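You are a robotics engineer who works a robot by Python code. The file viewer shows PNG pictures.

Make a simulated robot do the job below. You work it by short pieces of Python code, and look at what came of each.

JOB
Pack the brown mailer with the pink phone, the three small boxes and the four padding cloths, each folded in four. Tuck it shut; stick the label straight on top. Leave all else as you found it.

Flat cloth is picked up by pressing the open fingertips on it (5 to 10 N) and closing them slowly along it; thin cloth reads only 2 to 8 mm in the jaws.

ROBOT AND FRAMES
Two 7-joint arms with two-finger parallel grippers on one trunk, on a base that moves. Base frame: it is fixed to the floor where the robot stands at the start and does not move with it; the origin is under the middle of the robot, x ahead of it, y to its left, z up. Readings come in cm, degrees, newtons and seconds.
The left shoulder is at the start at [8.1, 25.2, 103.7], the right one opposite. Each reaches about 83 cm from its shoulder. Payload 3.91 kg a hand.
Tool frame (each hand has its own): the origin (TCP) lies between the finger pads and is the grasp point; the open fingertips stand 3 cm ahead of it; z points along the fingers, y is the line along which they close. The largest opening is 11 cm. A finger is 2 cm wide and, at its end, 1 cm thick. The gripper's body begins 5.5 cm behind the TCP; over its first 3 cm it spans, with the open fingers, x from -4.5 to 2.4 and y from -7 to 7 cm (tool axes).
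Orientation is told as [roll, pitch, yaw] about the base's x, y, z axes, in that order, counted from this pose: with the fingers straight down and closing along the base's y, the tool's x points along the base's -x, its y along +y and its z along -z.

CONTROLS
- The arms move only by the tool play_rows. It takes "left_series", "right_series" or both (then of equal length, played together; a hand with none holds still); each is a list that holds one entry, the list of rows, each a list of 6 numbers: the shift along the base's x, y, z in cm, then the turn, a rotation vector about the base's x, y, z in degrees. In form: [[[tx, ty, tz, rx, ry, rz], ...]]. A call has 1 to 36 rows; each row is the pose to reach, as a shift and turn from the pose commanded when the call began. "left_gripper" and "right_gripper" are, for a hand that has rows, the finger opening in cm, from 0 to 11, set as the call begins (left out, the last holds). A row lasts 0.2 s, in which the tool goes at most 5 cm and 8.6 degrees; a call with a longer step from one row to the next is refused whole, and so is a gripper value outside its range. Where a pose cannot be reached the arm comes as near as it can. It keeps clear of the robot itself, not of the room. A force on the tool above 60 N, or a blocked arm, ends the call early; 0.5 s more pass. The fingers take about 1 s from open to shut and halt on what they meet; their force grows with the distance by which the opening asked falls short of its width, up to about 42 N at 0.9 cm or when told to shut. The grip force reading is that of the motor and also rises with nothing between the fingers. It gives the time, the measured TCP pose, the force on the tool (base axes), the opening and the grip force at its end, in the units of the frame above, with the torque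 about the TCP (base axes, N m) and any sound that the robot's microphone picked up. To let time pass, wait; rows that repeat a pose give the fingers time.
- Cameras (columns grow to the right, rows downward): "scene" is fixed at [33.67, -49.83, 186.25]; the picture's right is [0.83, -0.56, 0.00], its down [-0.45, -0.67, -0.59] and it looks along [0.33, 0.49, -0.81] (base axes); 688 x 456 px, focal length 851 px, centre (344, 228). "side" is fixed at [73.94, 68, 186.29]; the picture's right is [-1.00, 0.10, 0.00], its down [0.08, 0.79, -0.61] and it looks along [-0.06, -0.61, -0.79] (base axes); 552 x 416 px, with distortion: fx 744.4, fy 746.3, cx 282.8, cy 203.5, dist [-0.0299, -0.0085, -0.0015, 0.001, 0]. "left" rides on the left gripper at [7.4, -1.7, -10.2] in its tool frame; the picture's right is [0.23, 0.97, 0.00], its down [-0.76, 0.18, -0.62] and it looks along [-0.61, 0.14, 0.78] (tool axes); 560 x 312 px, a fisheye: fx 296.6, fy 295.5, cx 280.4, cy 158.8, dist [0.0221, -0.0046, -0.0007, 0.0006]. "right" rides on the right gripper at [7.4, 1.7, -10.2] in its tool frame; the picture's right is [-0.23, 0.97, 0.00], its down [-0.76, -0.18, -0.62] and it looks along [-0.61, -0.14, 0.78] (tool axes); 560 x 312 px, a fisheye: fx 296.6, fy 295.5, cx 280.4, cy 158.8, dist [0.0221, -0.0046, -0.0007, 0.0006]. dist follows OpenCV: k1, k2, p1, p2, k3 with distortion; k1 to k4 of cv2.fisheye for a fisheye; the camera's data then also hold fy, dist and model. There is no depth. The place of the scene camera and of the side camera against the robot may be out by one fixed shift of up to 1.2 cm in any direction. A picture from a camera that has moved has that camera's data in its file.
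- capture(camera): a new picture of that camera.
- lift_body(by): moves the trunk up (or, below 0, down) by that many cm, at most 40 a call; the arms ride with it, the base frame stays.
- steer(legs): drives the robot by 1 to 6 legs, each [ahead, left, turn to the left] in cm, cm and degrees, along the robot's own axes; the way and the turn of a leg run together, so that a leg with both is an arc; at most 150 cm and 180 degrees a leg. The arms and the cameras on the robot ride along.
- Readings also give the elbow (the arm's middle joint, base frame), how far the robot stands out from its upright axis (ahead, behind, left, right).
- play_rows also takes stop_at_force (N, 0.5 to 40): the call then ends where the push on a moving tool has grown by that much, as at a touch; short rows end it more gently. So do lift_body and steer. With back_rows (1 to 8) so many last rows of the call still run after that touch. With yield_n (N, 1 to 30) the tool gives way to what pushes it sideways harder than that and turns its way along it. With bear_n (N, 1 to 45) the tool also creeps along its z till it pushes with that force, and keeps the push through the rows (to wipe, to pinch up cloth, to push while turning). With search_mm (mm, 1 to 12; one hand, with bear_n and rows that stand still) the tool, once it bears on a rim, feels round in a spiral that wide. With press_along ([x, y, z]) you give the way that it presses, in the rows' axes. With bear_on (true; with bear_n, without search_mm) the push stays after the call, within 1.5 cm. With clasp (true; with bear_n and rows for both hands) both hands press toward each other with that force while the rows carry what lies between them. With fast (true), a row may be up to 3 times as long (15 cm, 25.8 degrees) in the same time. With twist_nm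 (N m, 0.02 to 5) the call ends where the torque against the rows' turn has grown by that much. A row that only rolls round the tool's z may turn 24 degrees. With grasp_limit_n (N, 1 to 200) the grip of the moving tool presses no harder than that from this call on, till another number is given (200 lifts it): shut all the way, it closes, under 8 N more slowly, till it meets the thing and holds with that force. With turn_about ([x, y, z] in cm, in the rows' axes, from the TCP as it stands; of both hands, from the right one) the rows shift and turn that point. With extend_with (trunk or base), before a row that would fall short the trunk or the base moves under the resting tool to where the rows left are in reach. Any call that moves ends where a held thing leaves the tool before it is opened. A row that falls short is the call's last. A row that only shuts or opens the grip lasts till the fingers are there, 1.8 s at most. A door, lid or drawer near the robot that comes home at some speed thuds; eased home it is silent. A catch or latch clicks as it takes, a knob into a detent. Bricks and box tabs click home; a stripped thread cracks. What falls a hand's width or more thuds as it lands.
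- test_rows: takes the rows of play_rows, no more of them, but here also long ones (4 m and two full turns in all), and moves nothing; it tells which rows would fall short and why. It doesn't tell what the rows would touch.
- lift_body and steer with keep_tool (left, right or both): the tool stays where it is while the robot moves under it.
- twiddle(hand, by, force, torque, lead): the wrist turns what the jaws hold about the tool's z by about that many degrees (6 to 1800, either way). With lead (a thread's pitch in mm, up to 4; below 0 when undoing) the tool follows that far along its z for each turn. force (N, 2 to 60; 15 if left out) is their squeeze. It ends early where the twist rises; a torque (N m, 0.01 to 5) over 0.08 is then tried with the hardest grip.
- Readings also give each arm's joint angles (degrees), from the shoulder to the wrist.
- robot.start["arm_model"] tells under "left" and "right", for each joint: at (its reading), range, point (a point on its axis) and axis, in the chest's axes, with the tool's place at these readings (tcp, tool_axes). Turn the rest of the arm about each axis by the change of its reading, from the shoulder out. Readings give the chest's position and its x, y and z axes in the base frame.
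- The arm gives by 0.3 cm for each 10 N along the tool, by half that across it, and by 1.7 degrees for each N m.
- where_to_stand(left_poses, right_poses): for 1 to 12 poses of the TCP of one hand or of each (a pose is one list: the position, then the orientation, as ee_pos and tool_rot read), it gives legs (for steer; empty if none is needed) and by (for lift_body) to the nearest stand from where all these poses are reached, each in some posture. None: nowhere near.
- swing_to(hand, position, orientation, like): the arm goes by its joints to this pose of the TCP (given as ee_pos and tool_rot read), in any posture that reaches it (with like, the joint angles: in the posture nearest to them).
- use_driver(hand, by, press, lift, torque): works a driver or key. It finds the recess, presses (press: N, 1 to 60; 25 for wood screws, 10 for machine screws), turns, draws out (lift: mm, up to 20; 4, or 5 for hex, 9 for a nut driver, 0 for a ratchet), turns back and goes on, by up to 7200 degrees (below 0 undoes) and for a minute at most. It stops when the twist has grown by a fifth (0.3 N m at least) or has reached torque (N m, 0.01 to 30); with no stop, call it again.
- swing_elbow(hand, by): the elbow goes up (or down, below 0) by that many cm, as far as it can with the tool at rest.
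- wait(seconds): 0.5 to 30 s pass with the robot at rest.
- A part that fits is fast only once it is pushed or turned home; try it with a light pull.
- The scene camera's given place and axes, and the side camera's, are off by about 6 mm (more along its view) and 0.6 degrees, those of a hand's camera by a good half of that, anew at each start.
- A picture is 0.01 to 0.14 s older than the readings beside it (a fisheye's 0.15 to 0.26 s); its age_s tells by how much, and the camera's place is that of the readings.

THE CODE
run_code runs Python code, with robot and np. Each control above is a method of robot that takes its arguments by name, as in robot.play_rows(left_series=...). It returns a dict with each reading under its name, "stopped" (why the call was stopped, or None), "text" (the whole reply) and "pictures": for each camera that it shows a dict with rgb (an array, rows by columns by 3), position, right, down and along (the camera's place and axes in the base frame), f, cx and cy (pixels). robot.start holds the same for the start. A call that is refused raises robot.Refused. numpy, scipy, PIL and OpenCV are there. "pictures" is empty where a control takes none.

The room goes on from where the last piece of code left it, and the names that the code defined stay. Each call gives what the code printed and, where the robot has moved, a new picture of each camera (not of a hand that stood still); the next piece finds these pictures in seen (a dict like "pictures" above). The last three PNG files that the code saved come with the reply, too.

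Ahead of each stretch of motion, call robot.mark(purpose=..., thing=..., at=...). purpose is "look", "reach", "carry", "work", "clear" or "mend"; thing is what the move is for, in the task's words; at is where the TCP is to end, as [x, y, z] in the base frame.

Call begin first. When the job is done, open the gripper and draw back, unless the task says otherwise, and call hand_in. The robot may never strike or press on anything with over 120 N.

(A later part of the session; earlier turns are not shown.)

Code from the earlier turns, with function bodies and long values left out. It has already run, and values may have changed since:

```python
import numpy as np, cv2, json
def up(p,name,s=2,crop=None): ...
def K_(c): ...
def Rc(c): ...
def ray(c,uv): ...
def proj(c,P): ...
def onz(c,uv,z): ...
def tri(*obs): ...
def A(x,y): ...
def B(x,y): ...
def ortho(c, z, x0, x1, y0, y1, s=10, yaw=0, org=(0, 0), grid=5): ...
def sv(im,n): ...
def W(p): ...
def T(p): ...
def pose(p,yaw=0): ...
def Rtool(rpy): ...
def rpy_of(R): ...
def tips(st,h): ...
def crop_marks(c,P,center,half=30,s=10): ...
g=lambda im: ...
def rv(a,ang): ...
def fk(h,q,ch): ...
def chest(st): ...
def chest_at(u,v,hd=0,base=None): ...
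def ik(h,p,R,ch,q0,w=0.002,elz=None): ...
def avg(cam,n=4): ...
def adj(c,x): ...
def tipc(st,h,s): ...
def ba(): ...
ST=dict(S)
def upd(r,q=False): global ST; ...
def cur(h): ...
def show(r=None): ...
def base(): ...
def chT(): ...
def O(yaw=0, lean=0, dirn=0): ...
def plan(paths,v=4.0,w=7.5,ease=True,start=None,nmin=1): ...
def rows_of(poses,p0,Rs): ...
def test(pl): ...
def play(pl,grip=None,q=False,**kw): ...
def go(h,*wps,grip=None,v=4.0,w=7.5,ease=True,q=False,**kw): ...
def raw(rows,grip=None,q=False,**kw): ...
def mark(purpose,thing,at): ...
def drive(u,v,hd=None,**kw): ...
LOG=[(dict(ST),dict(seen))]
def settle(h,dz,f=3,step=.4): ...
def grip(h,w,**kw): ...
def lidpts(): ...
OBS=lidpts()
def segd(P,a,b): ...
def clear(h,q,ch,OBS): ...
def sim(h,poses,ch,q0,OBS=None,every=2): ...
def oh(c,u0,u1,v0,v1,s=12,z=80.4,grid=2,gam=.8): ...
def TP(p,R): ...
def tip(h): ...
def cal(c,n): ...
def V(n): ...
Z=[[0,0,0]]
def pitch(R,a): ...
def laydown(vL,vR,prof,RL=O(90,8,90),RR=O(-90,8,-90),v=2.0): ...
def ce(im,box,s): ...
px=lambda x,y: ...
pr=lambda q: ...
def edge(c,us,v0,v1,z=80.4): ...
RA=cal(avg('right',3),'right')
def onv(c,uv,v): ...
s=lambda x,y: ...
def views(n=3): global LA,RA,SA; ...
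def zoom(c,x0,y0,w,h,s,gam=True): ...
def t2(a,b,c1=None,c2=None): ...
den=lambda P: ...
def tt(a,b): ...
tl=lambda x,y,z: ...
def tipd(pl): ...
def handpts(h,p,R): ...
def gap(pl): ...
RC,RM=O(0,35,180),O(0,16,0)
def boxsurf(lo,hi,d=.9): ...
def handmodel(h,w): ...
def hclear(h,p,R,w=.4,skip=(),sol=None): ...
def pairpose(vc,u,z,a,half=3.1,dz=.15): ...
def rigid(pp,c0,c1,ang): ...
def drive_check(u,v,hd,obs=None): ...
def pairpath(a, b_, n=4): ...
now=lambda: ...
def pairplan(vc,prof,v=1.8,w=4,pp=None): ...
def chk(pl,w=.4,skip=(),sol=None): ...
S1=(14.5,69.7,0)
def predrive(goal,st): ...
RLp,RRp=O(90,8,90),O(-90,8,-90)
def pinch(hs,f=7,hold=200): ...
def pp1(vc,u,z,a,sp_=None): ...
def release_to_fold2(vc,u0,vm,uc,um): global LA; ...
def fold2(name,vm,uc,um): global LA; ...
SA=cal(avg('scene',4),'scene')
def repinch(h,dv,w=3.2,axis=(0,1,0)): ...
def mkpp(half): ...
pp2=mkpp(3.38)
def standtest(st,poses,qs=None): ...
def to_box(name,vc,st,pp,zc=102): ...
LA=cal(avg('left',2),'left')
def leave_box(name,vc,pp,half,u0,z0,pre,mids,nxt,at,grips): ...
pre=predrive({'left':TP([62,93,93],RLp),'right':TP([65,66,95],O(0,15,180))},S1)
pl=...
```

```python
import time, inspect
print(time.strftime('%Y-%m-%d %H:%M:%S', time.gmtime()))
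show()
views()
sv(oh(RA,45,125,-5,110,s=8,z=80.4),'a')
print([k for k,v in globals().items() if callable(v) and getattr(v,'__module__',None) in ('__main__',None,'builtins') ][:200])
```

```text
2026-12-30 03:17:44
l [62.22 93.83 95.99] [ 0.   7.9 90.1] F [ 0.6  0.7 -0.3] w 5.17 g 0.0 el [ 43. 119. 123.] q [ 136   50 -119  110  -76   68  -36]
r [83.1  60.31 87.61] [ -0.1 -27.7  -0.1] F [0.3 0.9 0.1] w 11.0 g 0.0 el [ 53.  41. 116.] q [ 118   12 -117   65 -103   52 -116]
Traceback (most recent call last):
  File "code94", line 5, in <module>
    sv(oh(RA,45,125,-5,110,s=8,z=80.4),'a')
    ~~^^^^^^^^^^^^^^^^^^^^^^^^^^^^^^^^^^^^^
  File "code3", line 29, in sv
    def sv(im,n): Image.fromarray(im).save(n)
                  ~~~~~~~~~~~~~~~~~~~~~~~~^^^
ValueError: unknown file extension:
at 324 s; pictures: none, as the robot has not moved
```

```python
sv(oh(RA,45,125,-5,110,s=8,z=80.4),'a.png')
sv(up(avg('right',3)['rgb'],2) if callable(up) else avg('right',3)['rgb'],'b.png')
import types
fs=[k for k,v in globals().items() if isinstance(v,types.FunctionType)]
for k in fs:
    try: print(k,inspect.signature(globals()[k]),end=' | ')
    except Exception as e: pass
```

```text
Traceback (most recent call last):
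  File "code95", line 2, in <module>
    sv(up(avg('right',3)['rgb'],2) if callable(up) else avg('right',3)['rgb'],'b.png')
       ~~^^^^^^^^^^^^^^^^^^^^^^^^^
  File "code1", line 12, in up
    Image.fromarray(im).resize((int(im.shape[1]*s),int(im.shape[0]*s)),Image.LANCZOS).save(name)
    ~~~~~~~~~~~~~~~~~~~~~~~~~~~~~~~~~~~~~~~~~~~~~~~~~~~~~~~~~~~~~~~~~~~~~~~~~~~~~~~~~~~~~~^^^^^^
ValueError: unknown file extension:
at 324 s; pictures: a.png
```

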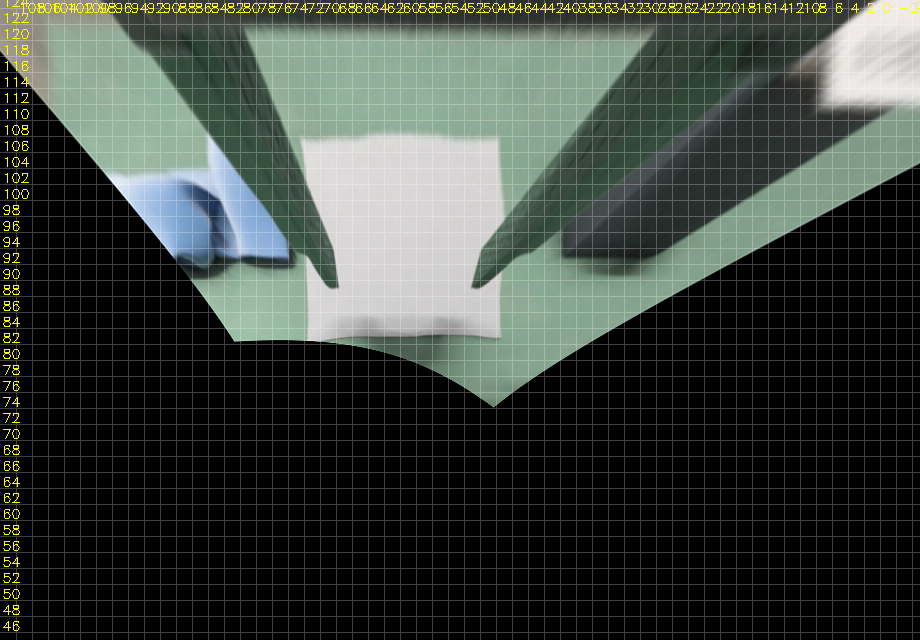

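```python
import types
fs=[k for k,v in globals().items() if isinstance(v,types.FunctionType)]
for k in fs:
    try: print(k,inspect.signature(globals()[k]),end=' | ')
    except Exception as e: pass
sv(oh(SA,45,125,-5,110,s=8,z=80.4,grid=5),'a.png')
sv(avg('scene',3)['rgb'],'b.png')
sv(avg('side',3)['rgb'],'c.png')
```

```text
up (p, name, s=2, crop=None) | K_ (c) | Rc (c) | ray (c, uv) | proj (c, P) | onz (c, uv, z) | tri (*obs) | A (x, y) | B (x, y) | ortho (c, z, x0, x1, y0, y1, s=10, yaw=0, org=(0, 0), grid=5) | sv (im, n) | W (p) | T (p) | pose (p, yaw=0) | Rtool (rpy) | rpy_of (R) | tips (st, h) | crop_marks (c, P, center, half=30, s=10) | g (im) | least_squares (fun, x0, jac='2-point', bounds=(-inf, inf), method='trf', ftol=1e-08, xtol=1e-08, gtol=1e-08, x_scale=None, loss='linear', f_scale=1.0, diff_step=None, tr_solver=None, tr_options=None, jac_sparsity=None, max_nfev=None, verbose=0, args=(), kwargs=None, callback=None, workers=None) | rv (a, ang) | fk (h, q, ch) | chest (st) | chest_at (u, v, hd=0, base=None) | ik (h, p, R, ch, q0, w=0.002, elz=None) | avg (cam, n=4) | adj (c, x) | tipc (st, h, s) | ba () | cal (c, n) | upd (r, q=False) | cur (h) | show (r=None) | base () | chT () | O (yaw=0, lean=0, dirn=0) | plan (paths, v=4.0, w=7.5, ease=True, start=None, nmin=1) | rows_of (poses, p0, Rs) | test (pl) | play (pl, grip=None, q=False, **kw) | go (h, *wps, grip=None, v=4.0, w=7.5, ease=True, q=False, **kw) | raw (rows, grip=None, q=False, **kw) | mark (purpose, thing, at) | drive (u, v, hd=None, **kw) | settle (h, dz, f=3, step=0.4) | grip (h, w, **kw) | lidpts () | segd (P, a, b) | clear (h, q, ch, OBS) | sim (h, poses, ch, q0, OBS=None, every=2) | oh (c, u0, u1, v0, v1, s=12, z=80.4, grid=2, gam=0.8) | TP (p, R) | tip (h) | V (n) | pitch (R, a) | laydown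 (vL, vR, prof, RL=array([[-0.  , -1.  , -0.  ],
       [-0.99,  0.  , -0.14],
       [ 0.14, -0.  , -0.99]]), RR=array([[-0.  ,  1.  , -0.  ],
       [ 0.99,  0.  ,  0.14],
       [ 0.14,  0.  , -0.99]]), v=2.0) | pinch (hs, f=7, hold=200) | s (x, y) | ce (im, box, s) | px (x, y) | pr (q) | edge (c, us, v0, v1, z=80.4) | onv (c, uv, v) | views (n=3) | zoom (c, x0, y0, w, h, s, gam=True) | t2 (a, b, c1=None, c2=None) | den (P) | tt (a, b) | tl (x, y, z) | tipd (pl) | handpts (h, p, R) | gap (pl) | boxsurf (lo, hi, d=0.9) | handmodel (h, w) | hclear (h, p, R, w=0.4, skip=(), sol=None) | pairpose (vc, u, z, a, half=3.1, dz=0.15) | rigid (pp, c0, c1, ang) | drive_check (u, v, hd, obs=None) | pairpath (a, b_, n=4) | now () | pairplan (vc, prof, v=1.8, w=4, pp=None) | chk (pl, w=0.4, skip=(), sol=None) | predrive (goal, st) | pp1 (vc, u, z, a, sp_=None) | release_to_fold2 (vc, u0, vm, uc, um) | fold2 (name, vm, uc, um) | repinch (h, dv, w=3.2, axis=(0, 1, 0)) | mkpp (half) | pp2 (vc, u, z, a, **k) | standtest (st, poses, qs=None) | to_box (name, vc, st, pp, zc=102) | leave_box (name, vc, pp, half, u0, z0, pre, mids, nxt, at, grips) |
at 324 s; pictures: a.png, b.png, c.png
```

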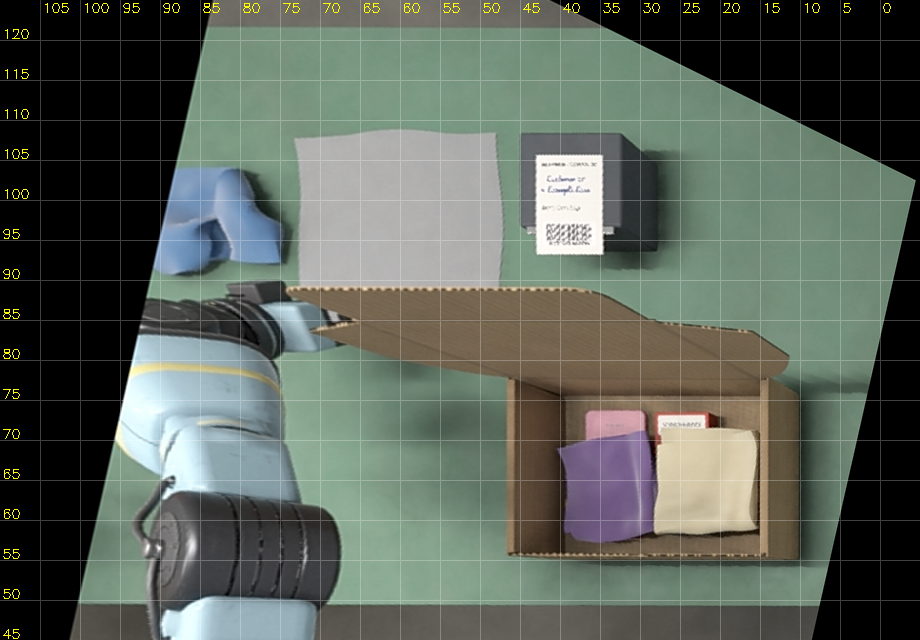

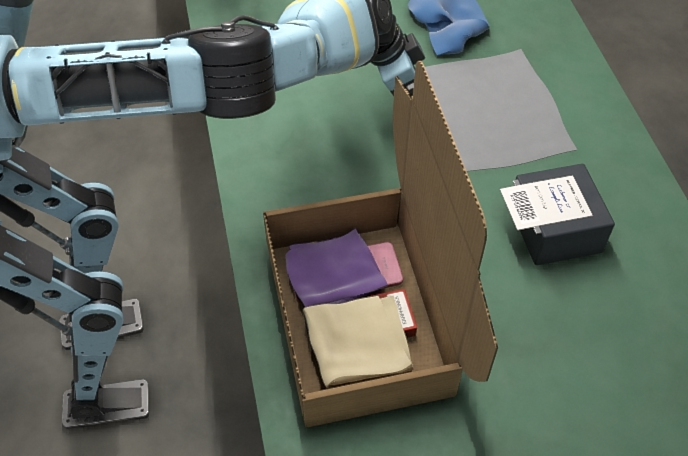

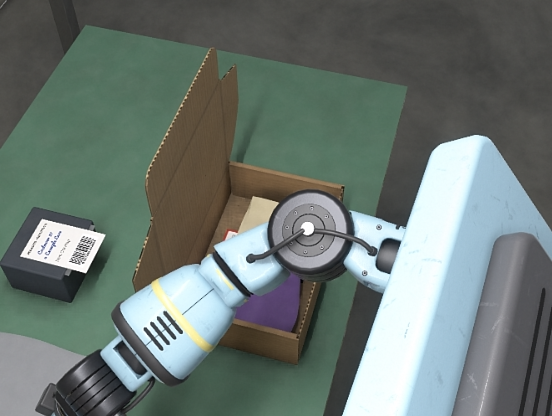

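```python
Rg=O(0,28,180)
pl0=plan({'right':[TP([85.3,60,81.35],Rg)]},v=1.5)
st={'right':pl0['right'][-1]}
pl1=plan({'right':[TP([70,64.3,81.0],Rg),TP([55.3,67,81.0],Rg)]},v=2.2,start=st)
print(test({'right':pl0['right']+pl1['right']}));chk({'right':pl1['right']},11,skip=('table',))
mark('reach','grey cloth',TP([85.3,60,81],Rg)[0])
play(pl0,q=True)
mark('carry','grey cloth',TP([55.3,67,81],Rg)[0])
raw({'right':Z*2},bear_n=4,press_along=[0,0,-1],q=True);print(tip('right'),T(ST['right_ft_force']))
z=tip('right')[2]
pl1=plan({'right':[TP([70,64.3,z],Rg),TP([55.3,67,z],Rg)]},v=2.2)
r=play(pl1,bear_n=4,press_along=[0,0,-1]);print(tip('right'))
views();sv(oh(SA,45,115,35,100,s=10,z=80.4,grid=5),'a.png')
```

```text
20 rows: every row is in reach
every row is in reach
right min clearance (7.5, 'wings') row 0 of 16 last (19.8, 'front')
[85.28 60.02 81.07] [0.44 0.81 0.3 ]
t 329.9 stopped: None
  > right joints allow a turn about the tool's z of: [270.0, -120.0]
l [62.22 93.82 95.99] [ 0.   7.9 90.1] F [ 0.5  0.6 -0.3] w 5.17 g 0.0 el [ 43. 119. 123.] q [ 136   50 -119  110  -76   68  -36]
r [53.89 67.01 83.38] [  0.1 -28.4  -0.4] F [3.4 0.3 4.3] w 11.0 g 0.1 el [ 53.  41. 114.] q [ 115   11 -120  122 -134   79  -57]
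[55.32 67.01 80.74]
at 330 s; pictures: scene, right, side, a.png
```

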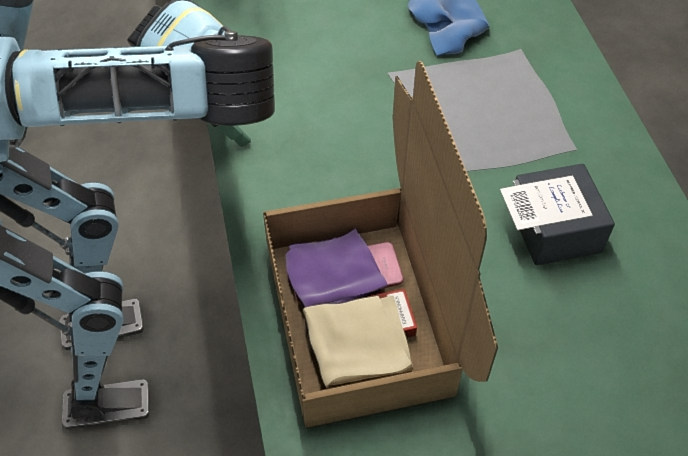

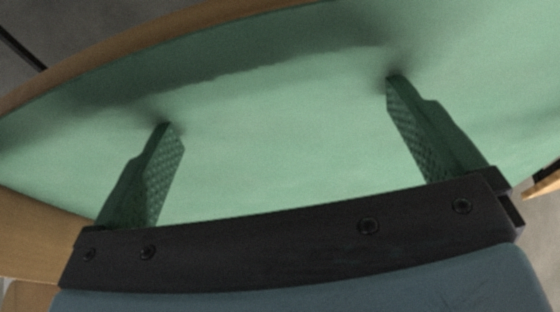

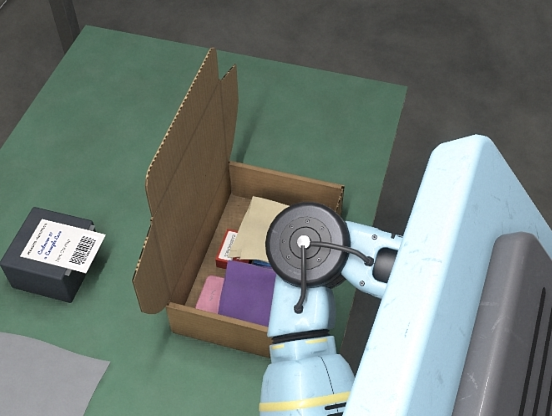

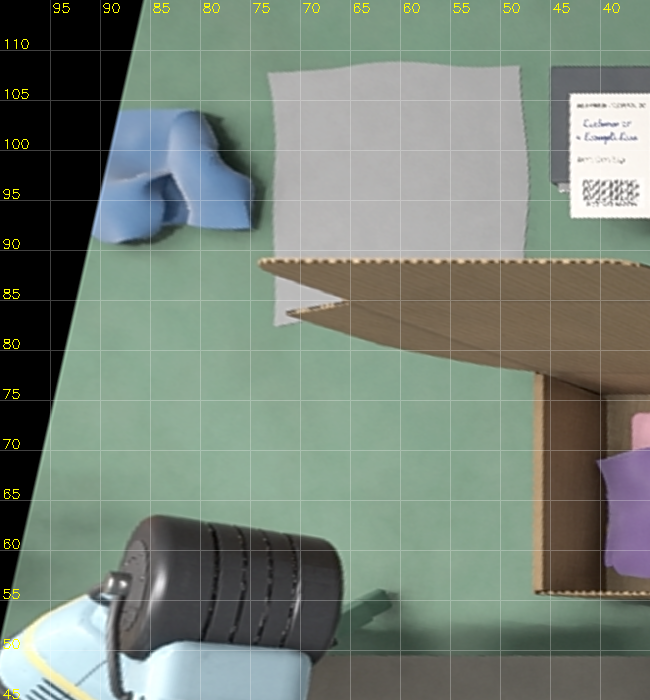

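```python
pl0=plan({'right':[TP([59,66.3,83.2],Rg),TP([82,61,83.6],Rg),TP([86.8,60,81.0],Rg)]},v=3.5)
print(test(pl0));chk(pl0,11,skip=('table',))
mark('mend','grey cloth',TP([86.8,60,81],Rg)[0])
if 'every row' in test(pl0):
    play(pl0,q=True)
    for i in range(3):
        raw({'right':Z*3},bear_n=6,press_along=[0,0,-1],q=True);F=T(ST['right_ft_force']);print(tip('right'),F)
        if F[2]>4: break
    if F[2]>4:
        mark('carry','grey cloth',TP([56.8,67,81],Rg)[0])
        z=tip('right')[2]
        pl1=plan({'right':[TP([71.5,64.3,z],Rg),TP([56.8,67,z],Rg)]},v=2.0)
        r=play(pl1,bear_n=6,press_along=[0,0,-1]);print(tip('right'))
views();sv(oh(SA,45,115,35,100,s=10,z=80.4,grid=5),'a.png')
```

```text
12 rows: every row is in reach
every row is in reach
right min clearance (7.5, 'wings') row 9 of 12 last (7.7, 'wings')
12 rows: every row is in reach
[86.81 59.97 80.69] [ 1.24 -0.16  6.  ]
t 337.4 stopped: None
  > right joints allow a turn about the tool's z of: [270.0, -130.0]
l [62.19 93.83 96.01] [ 0.   7.9 90.1] F [ 0.4  0.7 -0.2] w 5.17 g 0.0 el [ 43. 119. 123.] q [ 136   50 -119  110  -76   68  -36]
r [55.49 67.05 83.5 ] [ -0.  -28.5  -0.3] F [2.2 0.5 7.2] w 11.0 g 0.1 el [ 53.  40. 113.] q [ 113   13 -118  120 -134   79  -61]
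[56.92 67.05 80.86]
at 337 s; pictures: scene, right, side, a.png
```

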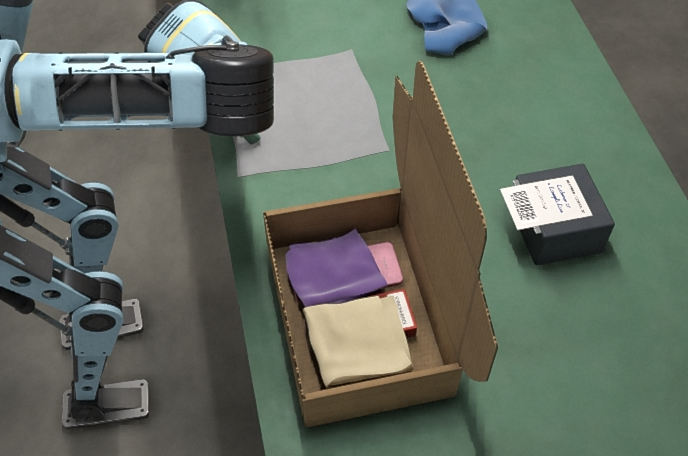

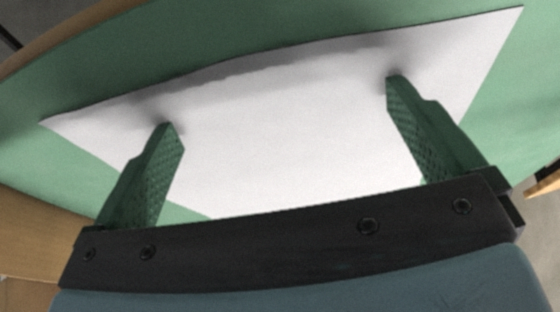

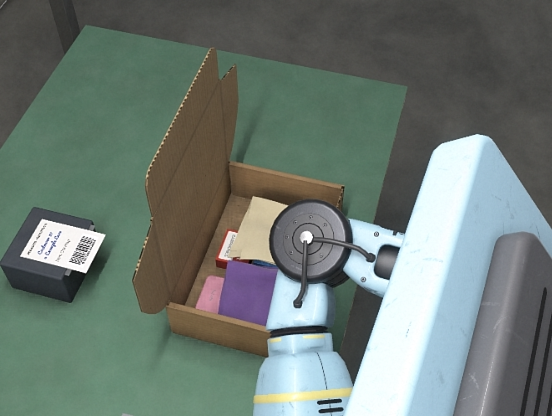

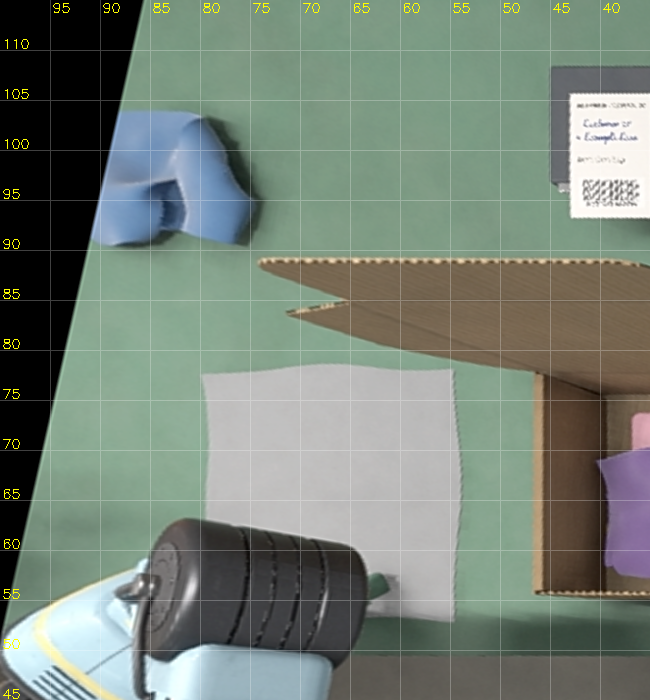

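```python
LA=cal(avg('left',3),'left')
sv(np.hstack([oh(RA,50,82,50,84,18,z=80.4,gam=1),oh(LA,50,82,50,84,18,z=80.4,gam=1)]),'a.png')
for px_ in [(38,123),(524,5.5)]: print('R',T(onz(RA,px_,80.4)))
for px_ in [(238.5,176),(388,150.5),(352,50)]: print('S',T(onz(SA,px_,80.4)))
sv(LA['rgb'],'b.png')
```

```text
R [52.38 54.3  80.4 ]
R [51.77 79.08 80.4 ]
S [53.02 54.67 80.4 ]
S [77.93 54.66 80.4 ]
S [77.63 79.59 80.4 ]
at 337 s; pictures: a.png, b.png
```

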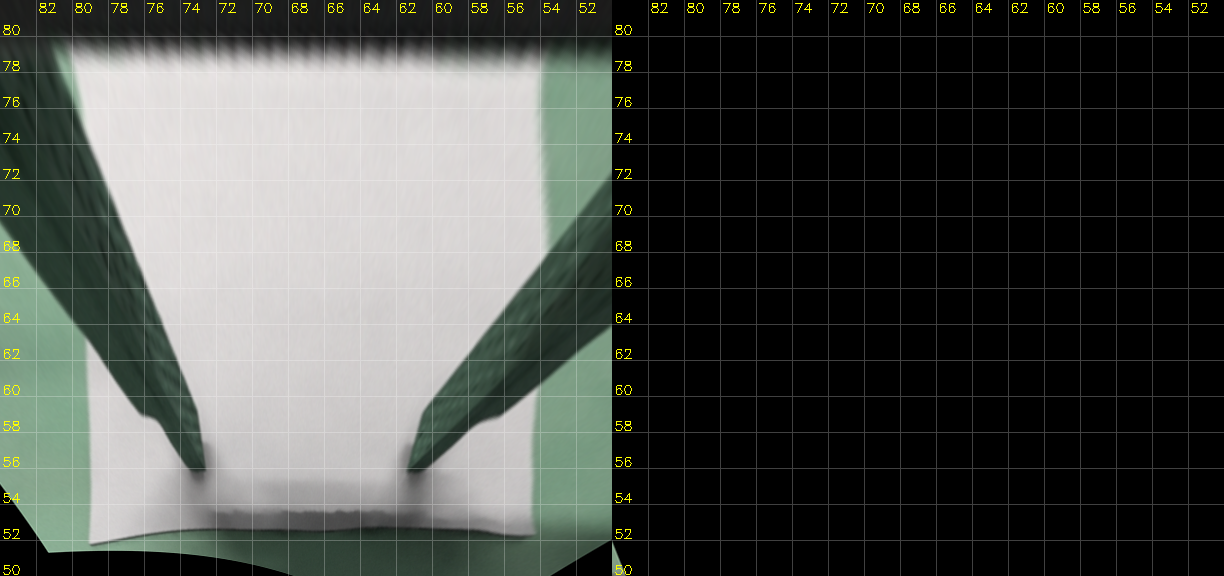

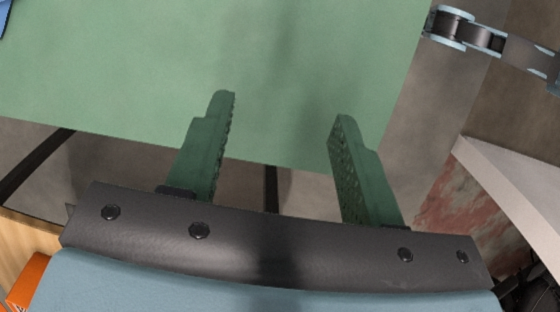

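```python
mark('reach','grey cloth',TP([65.4,56.6,80.85],RRp)[0])
raw({'right':[[0,0,.8]]},q=True)
pl=plan({'left':[TP([63.5,86,89],RLp),TP([65.05,77.2,83.5],RLp),TP([65.05,76.7,80.85],RLp)],
         'right':[TP([58.5,64,85],O(-30,20,-165)),TP([65.2,57,83.5],O(-85,8,-95)),TP([65.4,56.6,80.85],RRp)]},v=3)
print(test(pl),min(gap(pl)));chk(pl,7,skip=('table',))
if 'every row' in test(pl) and min(gap(pl))>2:
    play(pl,{'left':5.2,'right':5.2},q=True)
    mark('work','grey cloth',TP([55.8,57,81.4],pitch(RRp,-30))[0])
    pinch(['left','right'],7,25)
    ok=.15<ST['left_width']<.6 and .15<ST['right_width']<.6
    if ok:
        sp=np.linalg.norm(tip('left')-tip('right'))-.3
        pl=pairplan(66.7,[(65.6,84,-2),(68.8,92.6,-10)],v=2,w=5,pp=pp1)
        if 'every row' in test(pl): play(pl)
views();sv(np.hstack([zoom(SA,200,0,220,180,3),zoom(RA,100,0,360,270,2)]),'a.png')
```

```text
15 rows: every row is in reach
every row is in reach 3.0
left min clearance (23.3, 'wings') row 14 of 15 last (23.3, 'wings')
right min clearance (6.9, 'wings') row 14 of 15 last (6.9, 'wings')
15 rows: every row is in reach
pressed [array([65.06, 76.66, 80.57]), array([65.39, 56.58, 80.51])] [np.float64(8.5), np.float64(9.4)]
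pinched [(0.26, 10.2), (0.26, 8.2)] None 346.1
held [(0.23, 26.0), (0.23, 25.8)]
8 rows: every row is in reach
t 349.0 stopped: None
  > left joints allow a turn about the tool's z of: [150.0, -210.0]
  > right joints allow a turn about the tool's z of: [200.0, -140.0]
l [68.3  77.02 95.14] [-9.9  8.  88.4] F [ 0.7  0.5 -0.4] w 0.23 g 26.3 el [ 52. 106. 123.] q [ 130   23 -113   96  -84   61  -20]
r [68.26 56.37 95.18] [  9.8   7.7 -88.8] F [0.2 0.2 0. ] w 0.23 g 26.1 el [ 49.  28. 115.] q [114  36 -92 100 -97  76 -26]
at 349 s; pictures: scene, right, left, side, a.png
```

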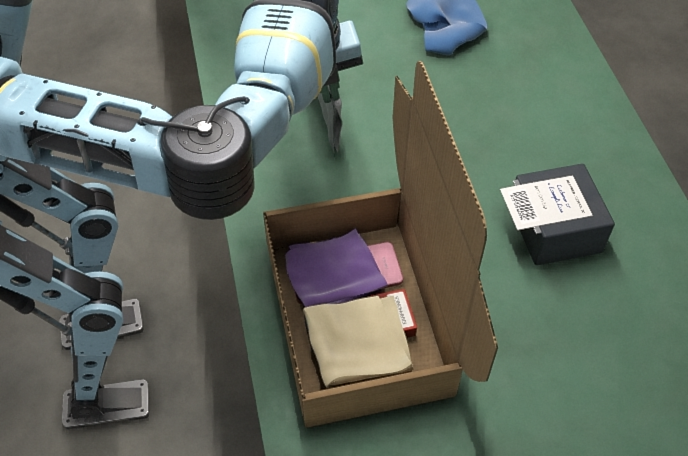

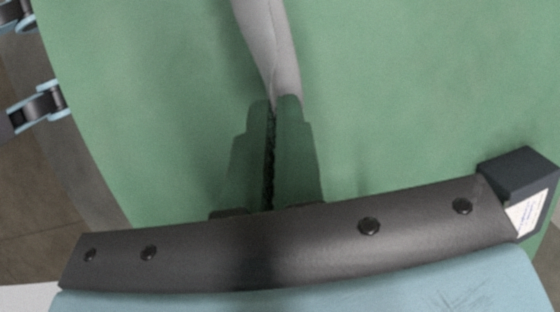

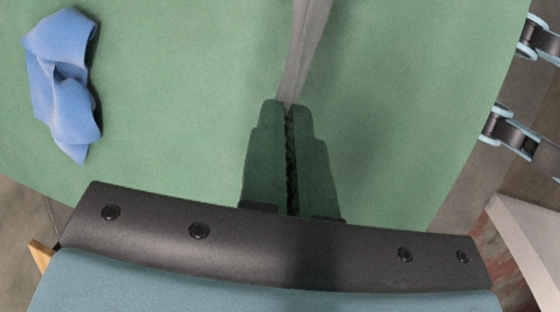

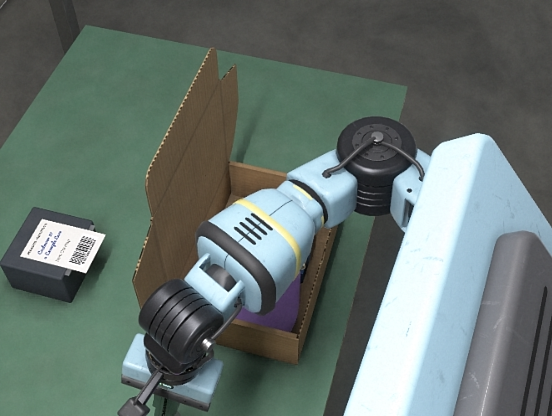

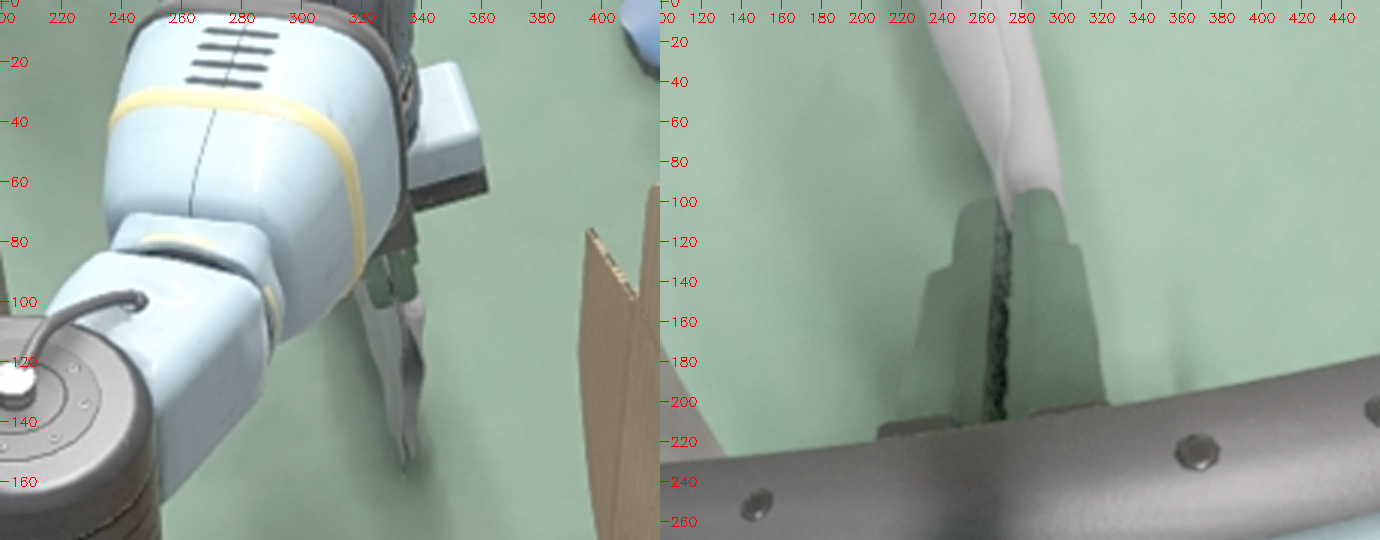

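```python
LB1=cal(avg('left',4),'left');SB1=cal(avg('scene',4),'scene')
pl=pairplan(66.7,[(66.6,90.8,-14),(62.6,87.8,-20),(58.6,84,-26),(55.8,81.4,-30)],v=2,w=5,pp=pp1)
if 'every row' in test(pl):
    play(pl,q=True)
    release_to_fold2(66.7,55.8,66.1,56.7,63.8)
```

```text
11 rows: every row is in reach
5 rows: every row is in reach
2.9
left min clearance (4.0, 'table') row 14 of 15 last (4.0, 'table')
right min clearance (3.9, 'table') row 14 of 15 last (3.9, 'table')
15 rows: every row is in reach
t 358.7 stopped: None
  > left joints allow a turn about the tool's z of: [50.0, -260.0]
  > right joints allow a turn about the tool's z of: [270.0, -120.0]
l [64.62 66.08 87.37] [-0.2 16.1 -0.1] F [ 0.   1.  -0.3] w 5.54 g 0.0 el [ 54.  91. 114.] q [ 114   -2 -108   61  -68   81 -120]
r [55.04 66.13 87.15] [ -0.3 -35.1   0.1] F [0.6 0.8 0.4] w 5.54 g 0.1 el [ 53.  40. 116.] q [ 118   13 -118  126 -136   84  -57]
at 359 s; pictures: scene, right, left, side, a.png
```

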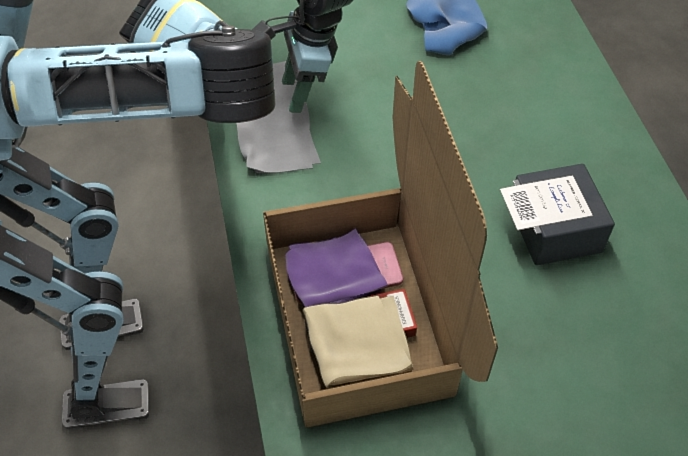

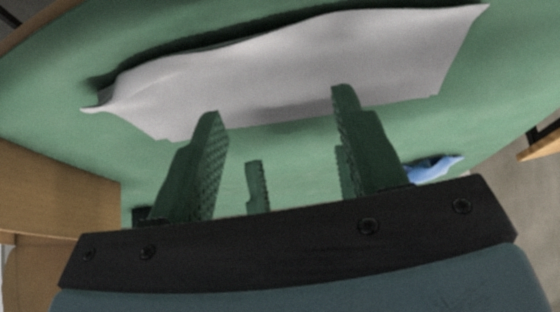

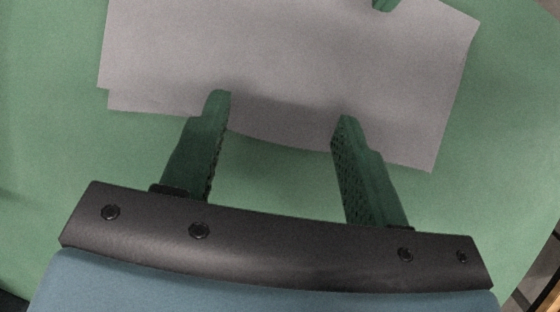

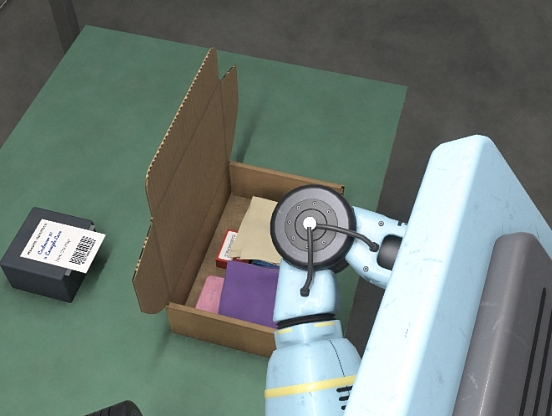

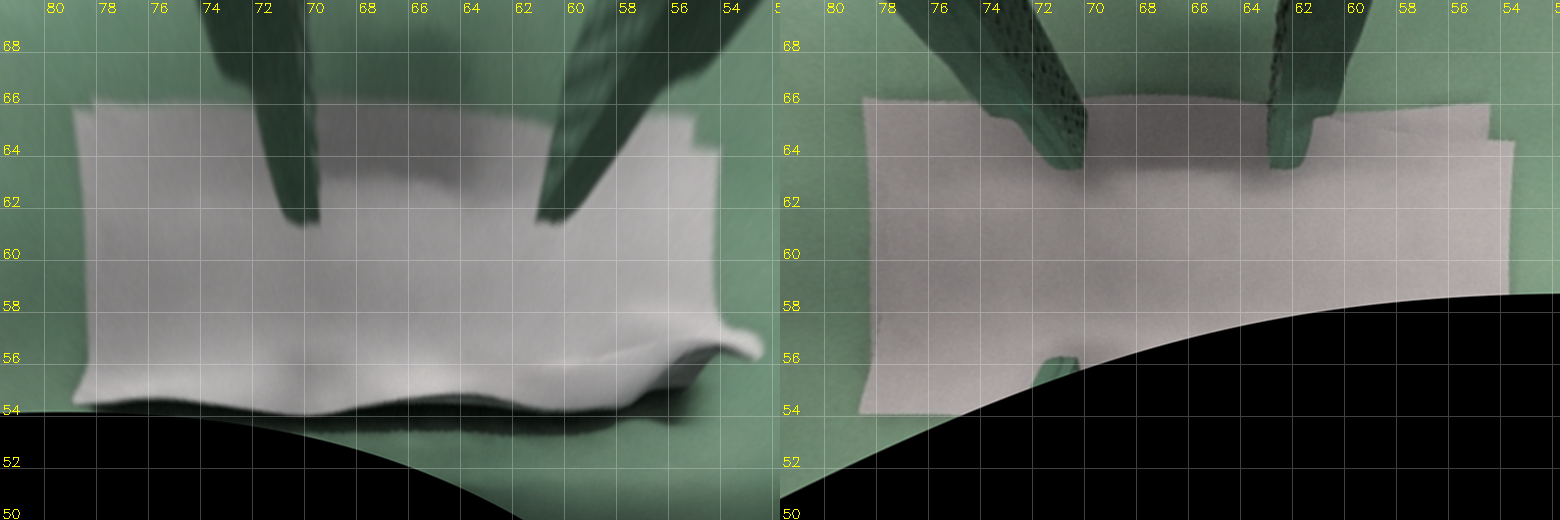

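```python
ok=fold2('grey cloth',65.8,56.65,63.5);print(ok)
```

```text
4 rows: every row is in reach
pressed [array([63.6 , 65.76, 80.77]), array([56.62, 65.83, 81.03])] [np.float64(9.1), np.float64(5.1)]
pinched [(0.88, 7.8), (0.39, 11.6)] None 365.2
held [(0.88, 8.0), (0.39, 10.9)]
0.88 7.5 0.39 11.3
0.88 7.9 0.39 11.7
0.88 7.7 0.39 11.5
False
at 367 s; pictures: scene, right, left, side
```

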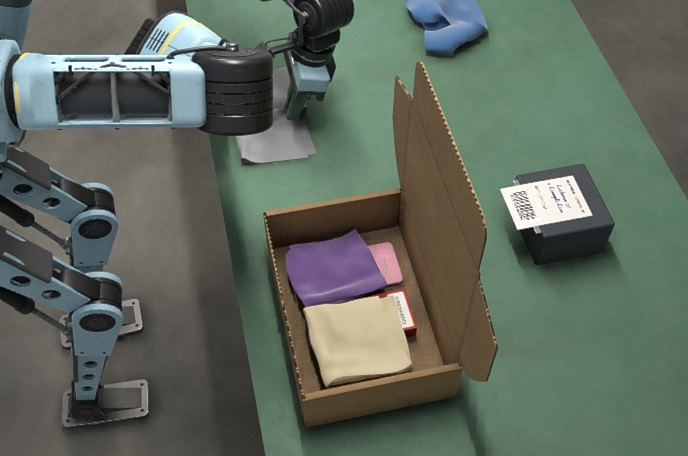

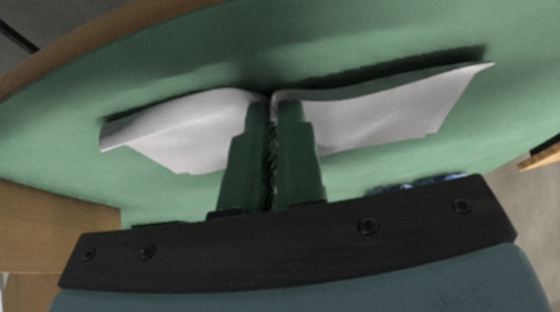

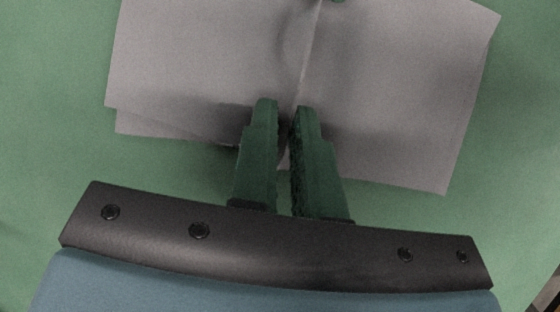

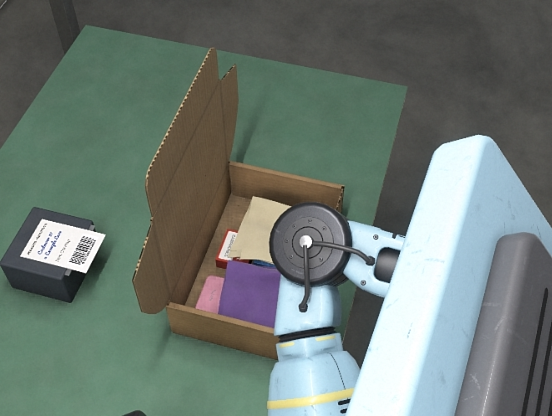

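```python
raw({'left':Z*3,'right':Z*3},grip={'left':0,'right':0},grasp_limit_n=42,q=True);print(ST['left_width'],ST['left_grip_force'],ST['right_width'],ST['right_grip_force'])
LA=cal(avg('left',3),'left');sv(zoom(LA,180,0,200,200,5),'a.png')
```

```text
0.88 8.0 0.39 11.9
at 368 s; pictures: scene, side, a.png
```

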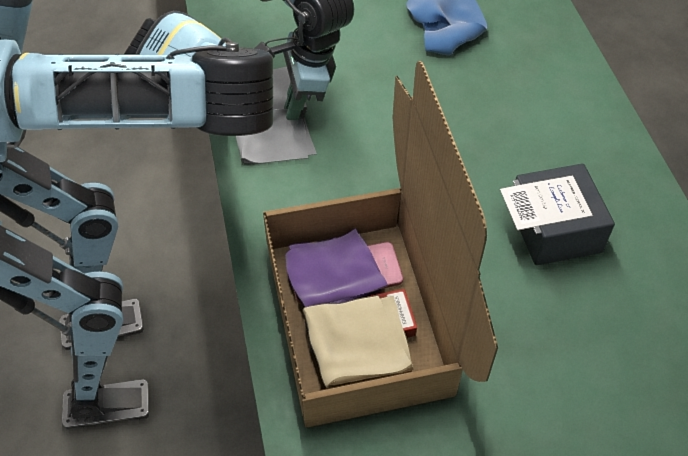

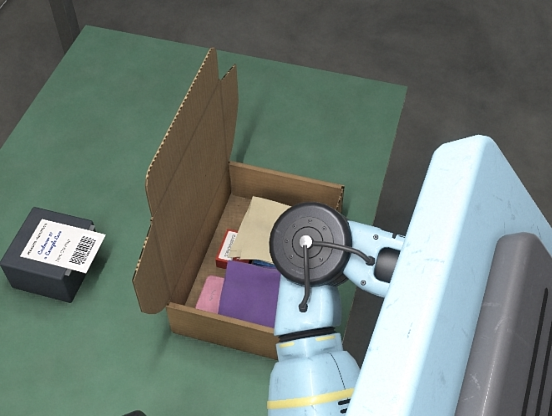

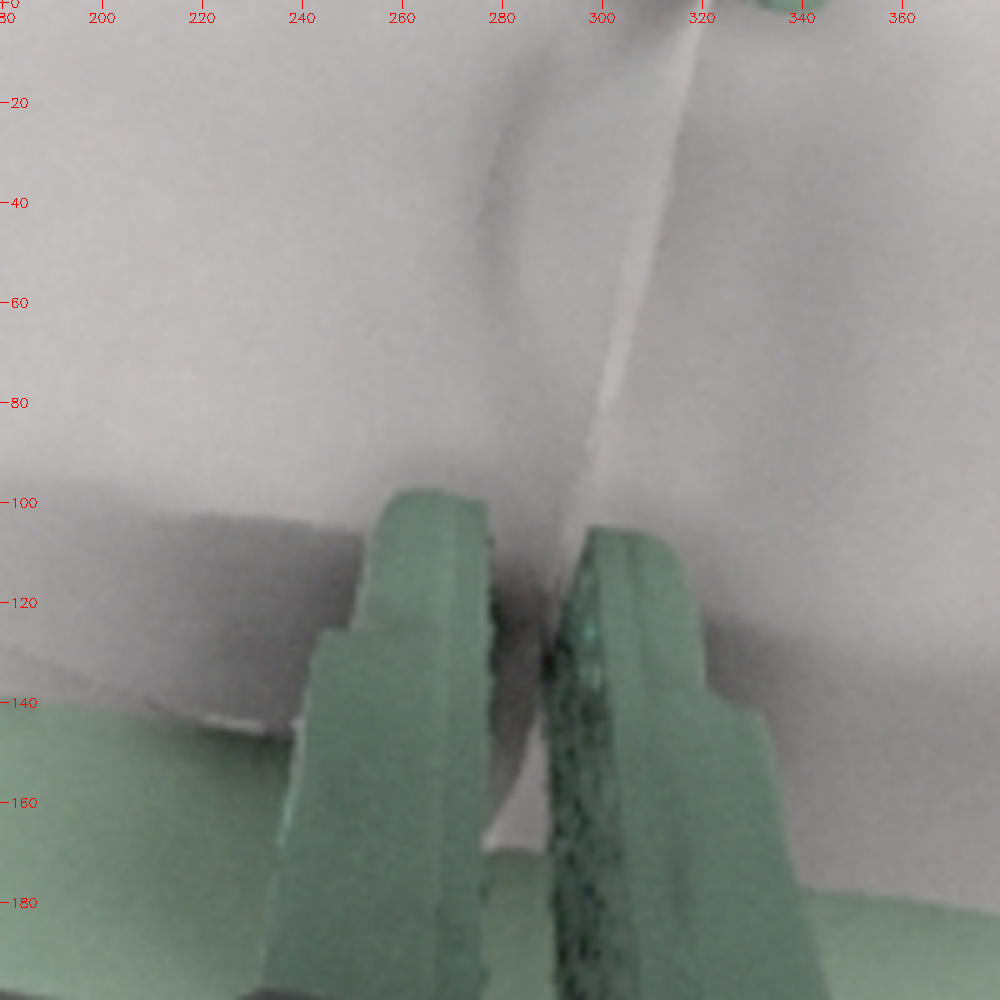

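```python
views();sv(np.hstack([oh(RA,50,70,52,81,26,z=80.8,gam=1),oh(LA,50,70,52,81,26,z=80.6,gam=1)]),'a.png')
print(ST['text'][:1500])
```

```text
t: 367.8
left_ee_pos: [83.69, 38.0, 83.67]
left_tool_rot: [-0.1, 15.8, -21.4]
left_ft_force: [-2.4, 1.9, 8.7]
left_mean force: [-2.34, 1.88, 8.72]
left_ft_torque: [-0.08, 0.14, -0.01]
left_width: 0.88
left_grip_force: 8.0
left_joint angles: [109.8, -3.9, -109.4, 58.3, -70.0, 78.9, -121.4]
left_elbow: [82.5, 64.72, 111.59]
right_ee_pos: [75.04, 41.52, 83.49]
right_tool_rot: [0.3, -35.6, -21.5]
right_ft_force: [2.5, -1.0, 7.1]
right_mean force: [2.51, -1.0, 7.13]
right_ft_torque: [-0.11, 0.01, -0.08]
right_width: 0.39
right_grip_force: 11.9
right_joint angles: [113.2, 12.9, -121.8, 123.7, -142.6, 83.0, -55.0]
right_elbow: [64.1, 17.99, 113.01]
left joints allow a turn about the tool's z of: [50.0, -280.0]
right joints allow a turn about the tool's z of: [260.0, -110.0]
trunk travel left (down, up): [-41.7, 9.7]
robot x, y, heading: [38.86, 60.34, -21.4]
stands out: [61.0, 28.0, 31.0, 37.0]
chest position: [42.79, 58.86, 116.4]
chest axes: [[0.8433, -0.3342, -0.4209], [0.3685, 0.9296, 0.0], [0.3913, -0.1551, 0.9071]]
at 368 s; pictures: a.png
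```

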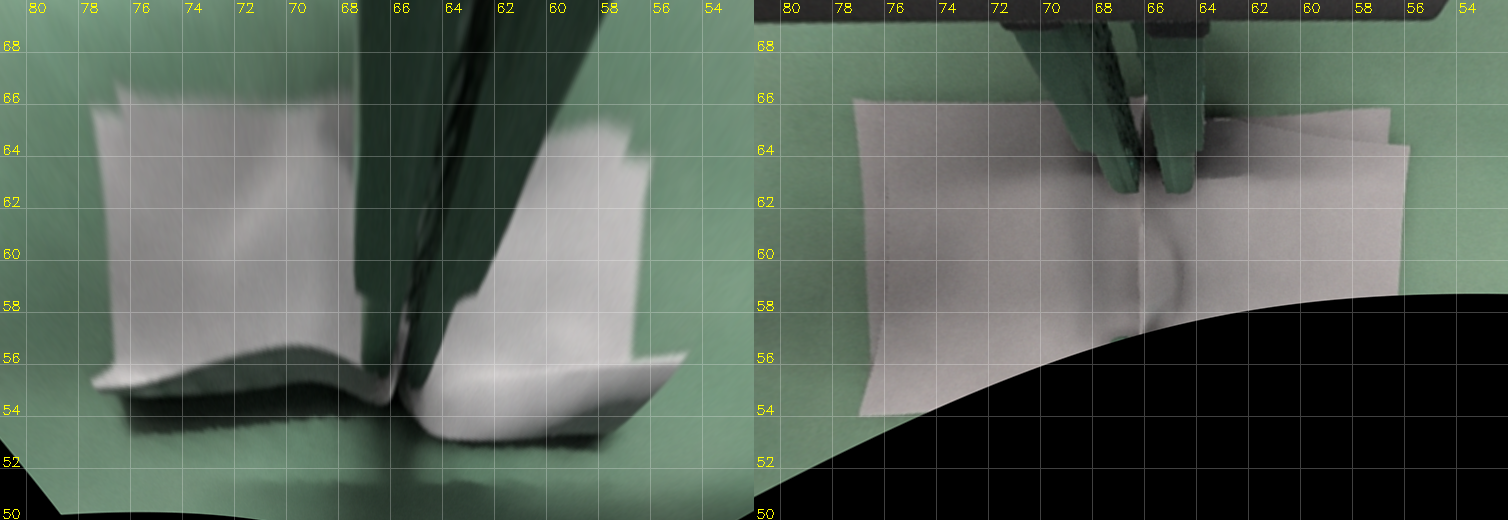

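```python
raw({'left':Z},grip={'left':.35},grasp_limit_n=30,q=True);print(ST['left_width'],ST['left_grip_force'])
raw({'left':Z},grip={'left':0},grasp_limit_n=30,q=True);print(ST['left_width'],ST['left_grip_force'])
if .15<ST['left_width']<.7 and ST['left_grip_force']>15:
    pl=plan({'left':[TP([63.5,65.8,93.3],RM)],'right':[TP([56.65,65.8,93.5],RC)]},v=1.6)
    if 'every row' in test(pl): play(pl)
    views(2);LA=cal(avg('left',2),'left');sv(np.hstack([zoom(LA,100,0,380,190,2),zoom(RA,150,0,260,190,2),zoom(SA,210,30,130,95,4)]),'a.png')
```

```text
0.31 1.2
0.23 25.4
10 rows: every row is in reach
t 372.8 stopped: None
  > left joints allow a turn about the tool's z of: [50.0, -230.0]
  > right joints allow a turn about the tool's z of: [260.0, -130.0]
l [64.32 65.91 95.69] [ 0.2 16.2  0.6] F [-0.1  0.9 -0.9] w 0.23 g 25.7 el [ 54.  92. 118.] q [ 120    0 -102   65  -65   88 -116]
r [54.86 65.73 95.7 ] [ -0.1 -34.4   0.1] F [ 0.6  1.1 -0.1] w 0.36 g 11.1 el [ 52.  38. 121.] q [ 126   17 -108  132 -123   87  -62]
at 373 s; pictures: scene, right, left, side, a.png
```

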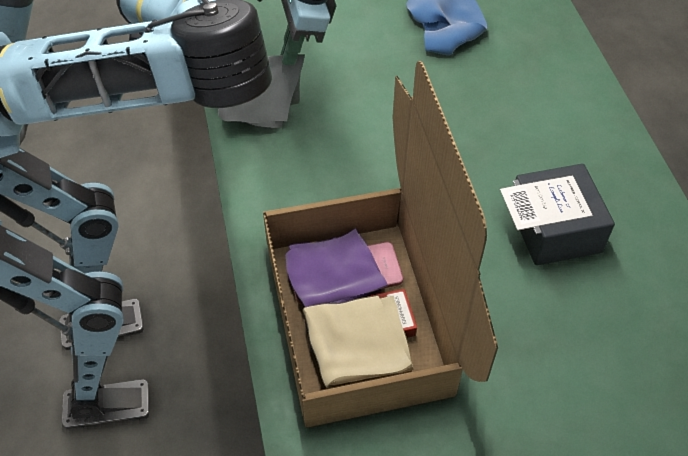

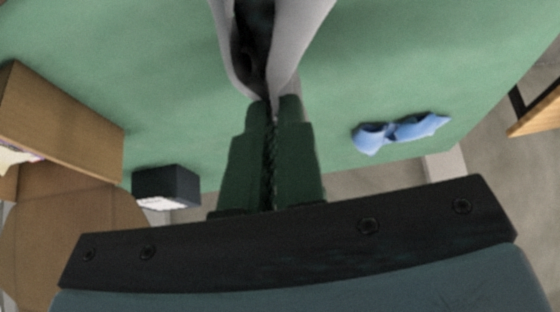

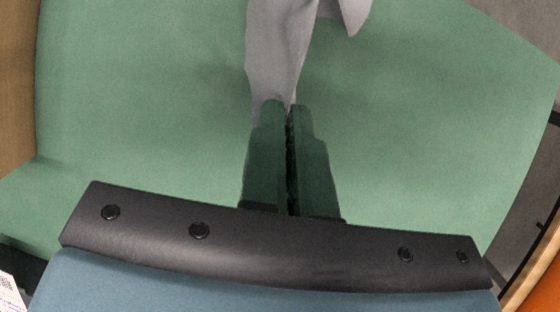

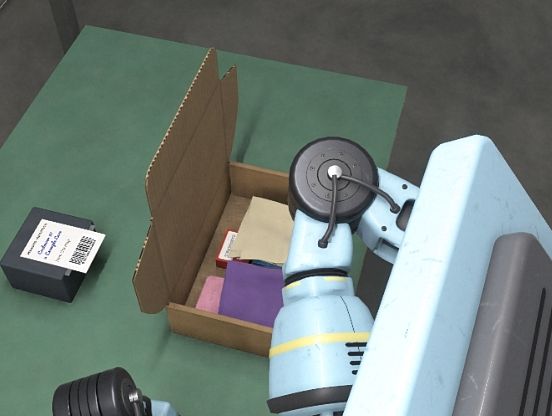

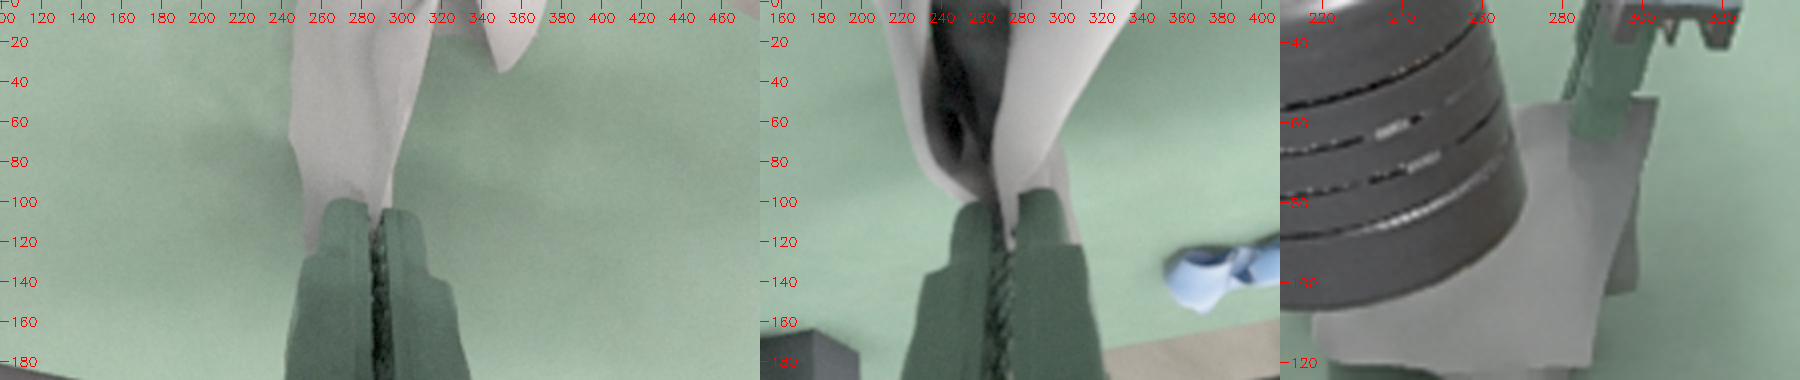

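```python
views(6);LA=cal(avg('left',6),'left')
sv(zoom(SA,200,30,130,115,9),'a.png');sv(np.hstack([zoom(LA,200,0,200,140,4),zoom(RA,170,0,200,140,4)]),'b.png')
for n,px_ in dict(bl=(219,119),br=(287,121),tr=(304,54),back=(298,102),bb=(278,128)).items(): print(n,onv(SA,px_,65.0),onv(SA,px_,67.0),T(onz(SA,px_,80.4)))
```

```text
bl [51.63 65.   83.34] [51.66 67.   81.27] [51.68 67.85 80.4 ]
br [62.89 65.   80.25] [63.15 67.   78.11] [62.87 64.85 80.4 ]
tr [66.35 65.   94.64] [66.68 67.   92.8 ] [68.9  80.46 80.4 ]
back [64.96 65.   84.34] [65.27 67.   82.29] [65.54 68.84 80.4 ]
bb [61.25 65.   78.89] [61.48 67.   76.73] [61.09 63.6  80.4 ]
at 373 s; pictures: a.png, b.png
```

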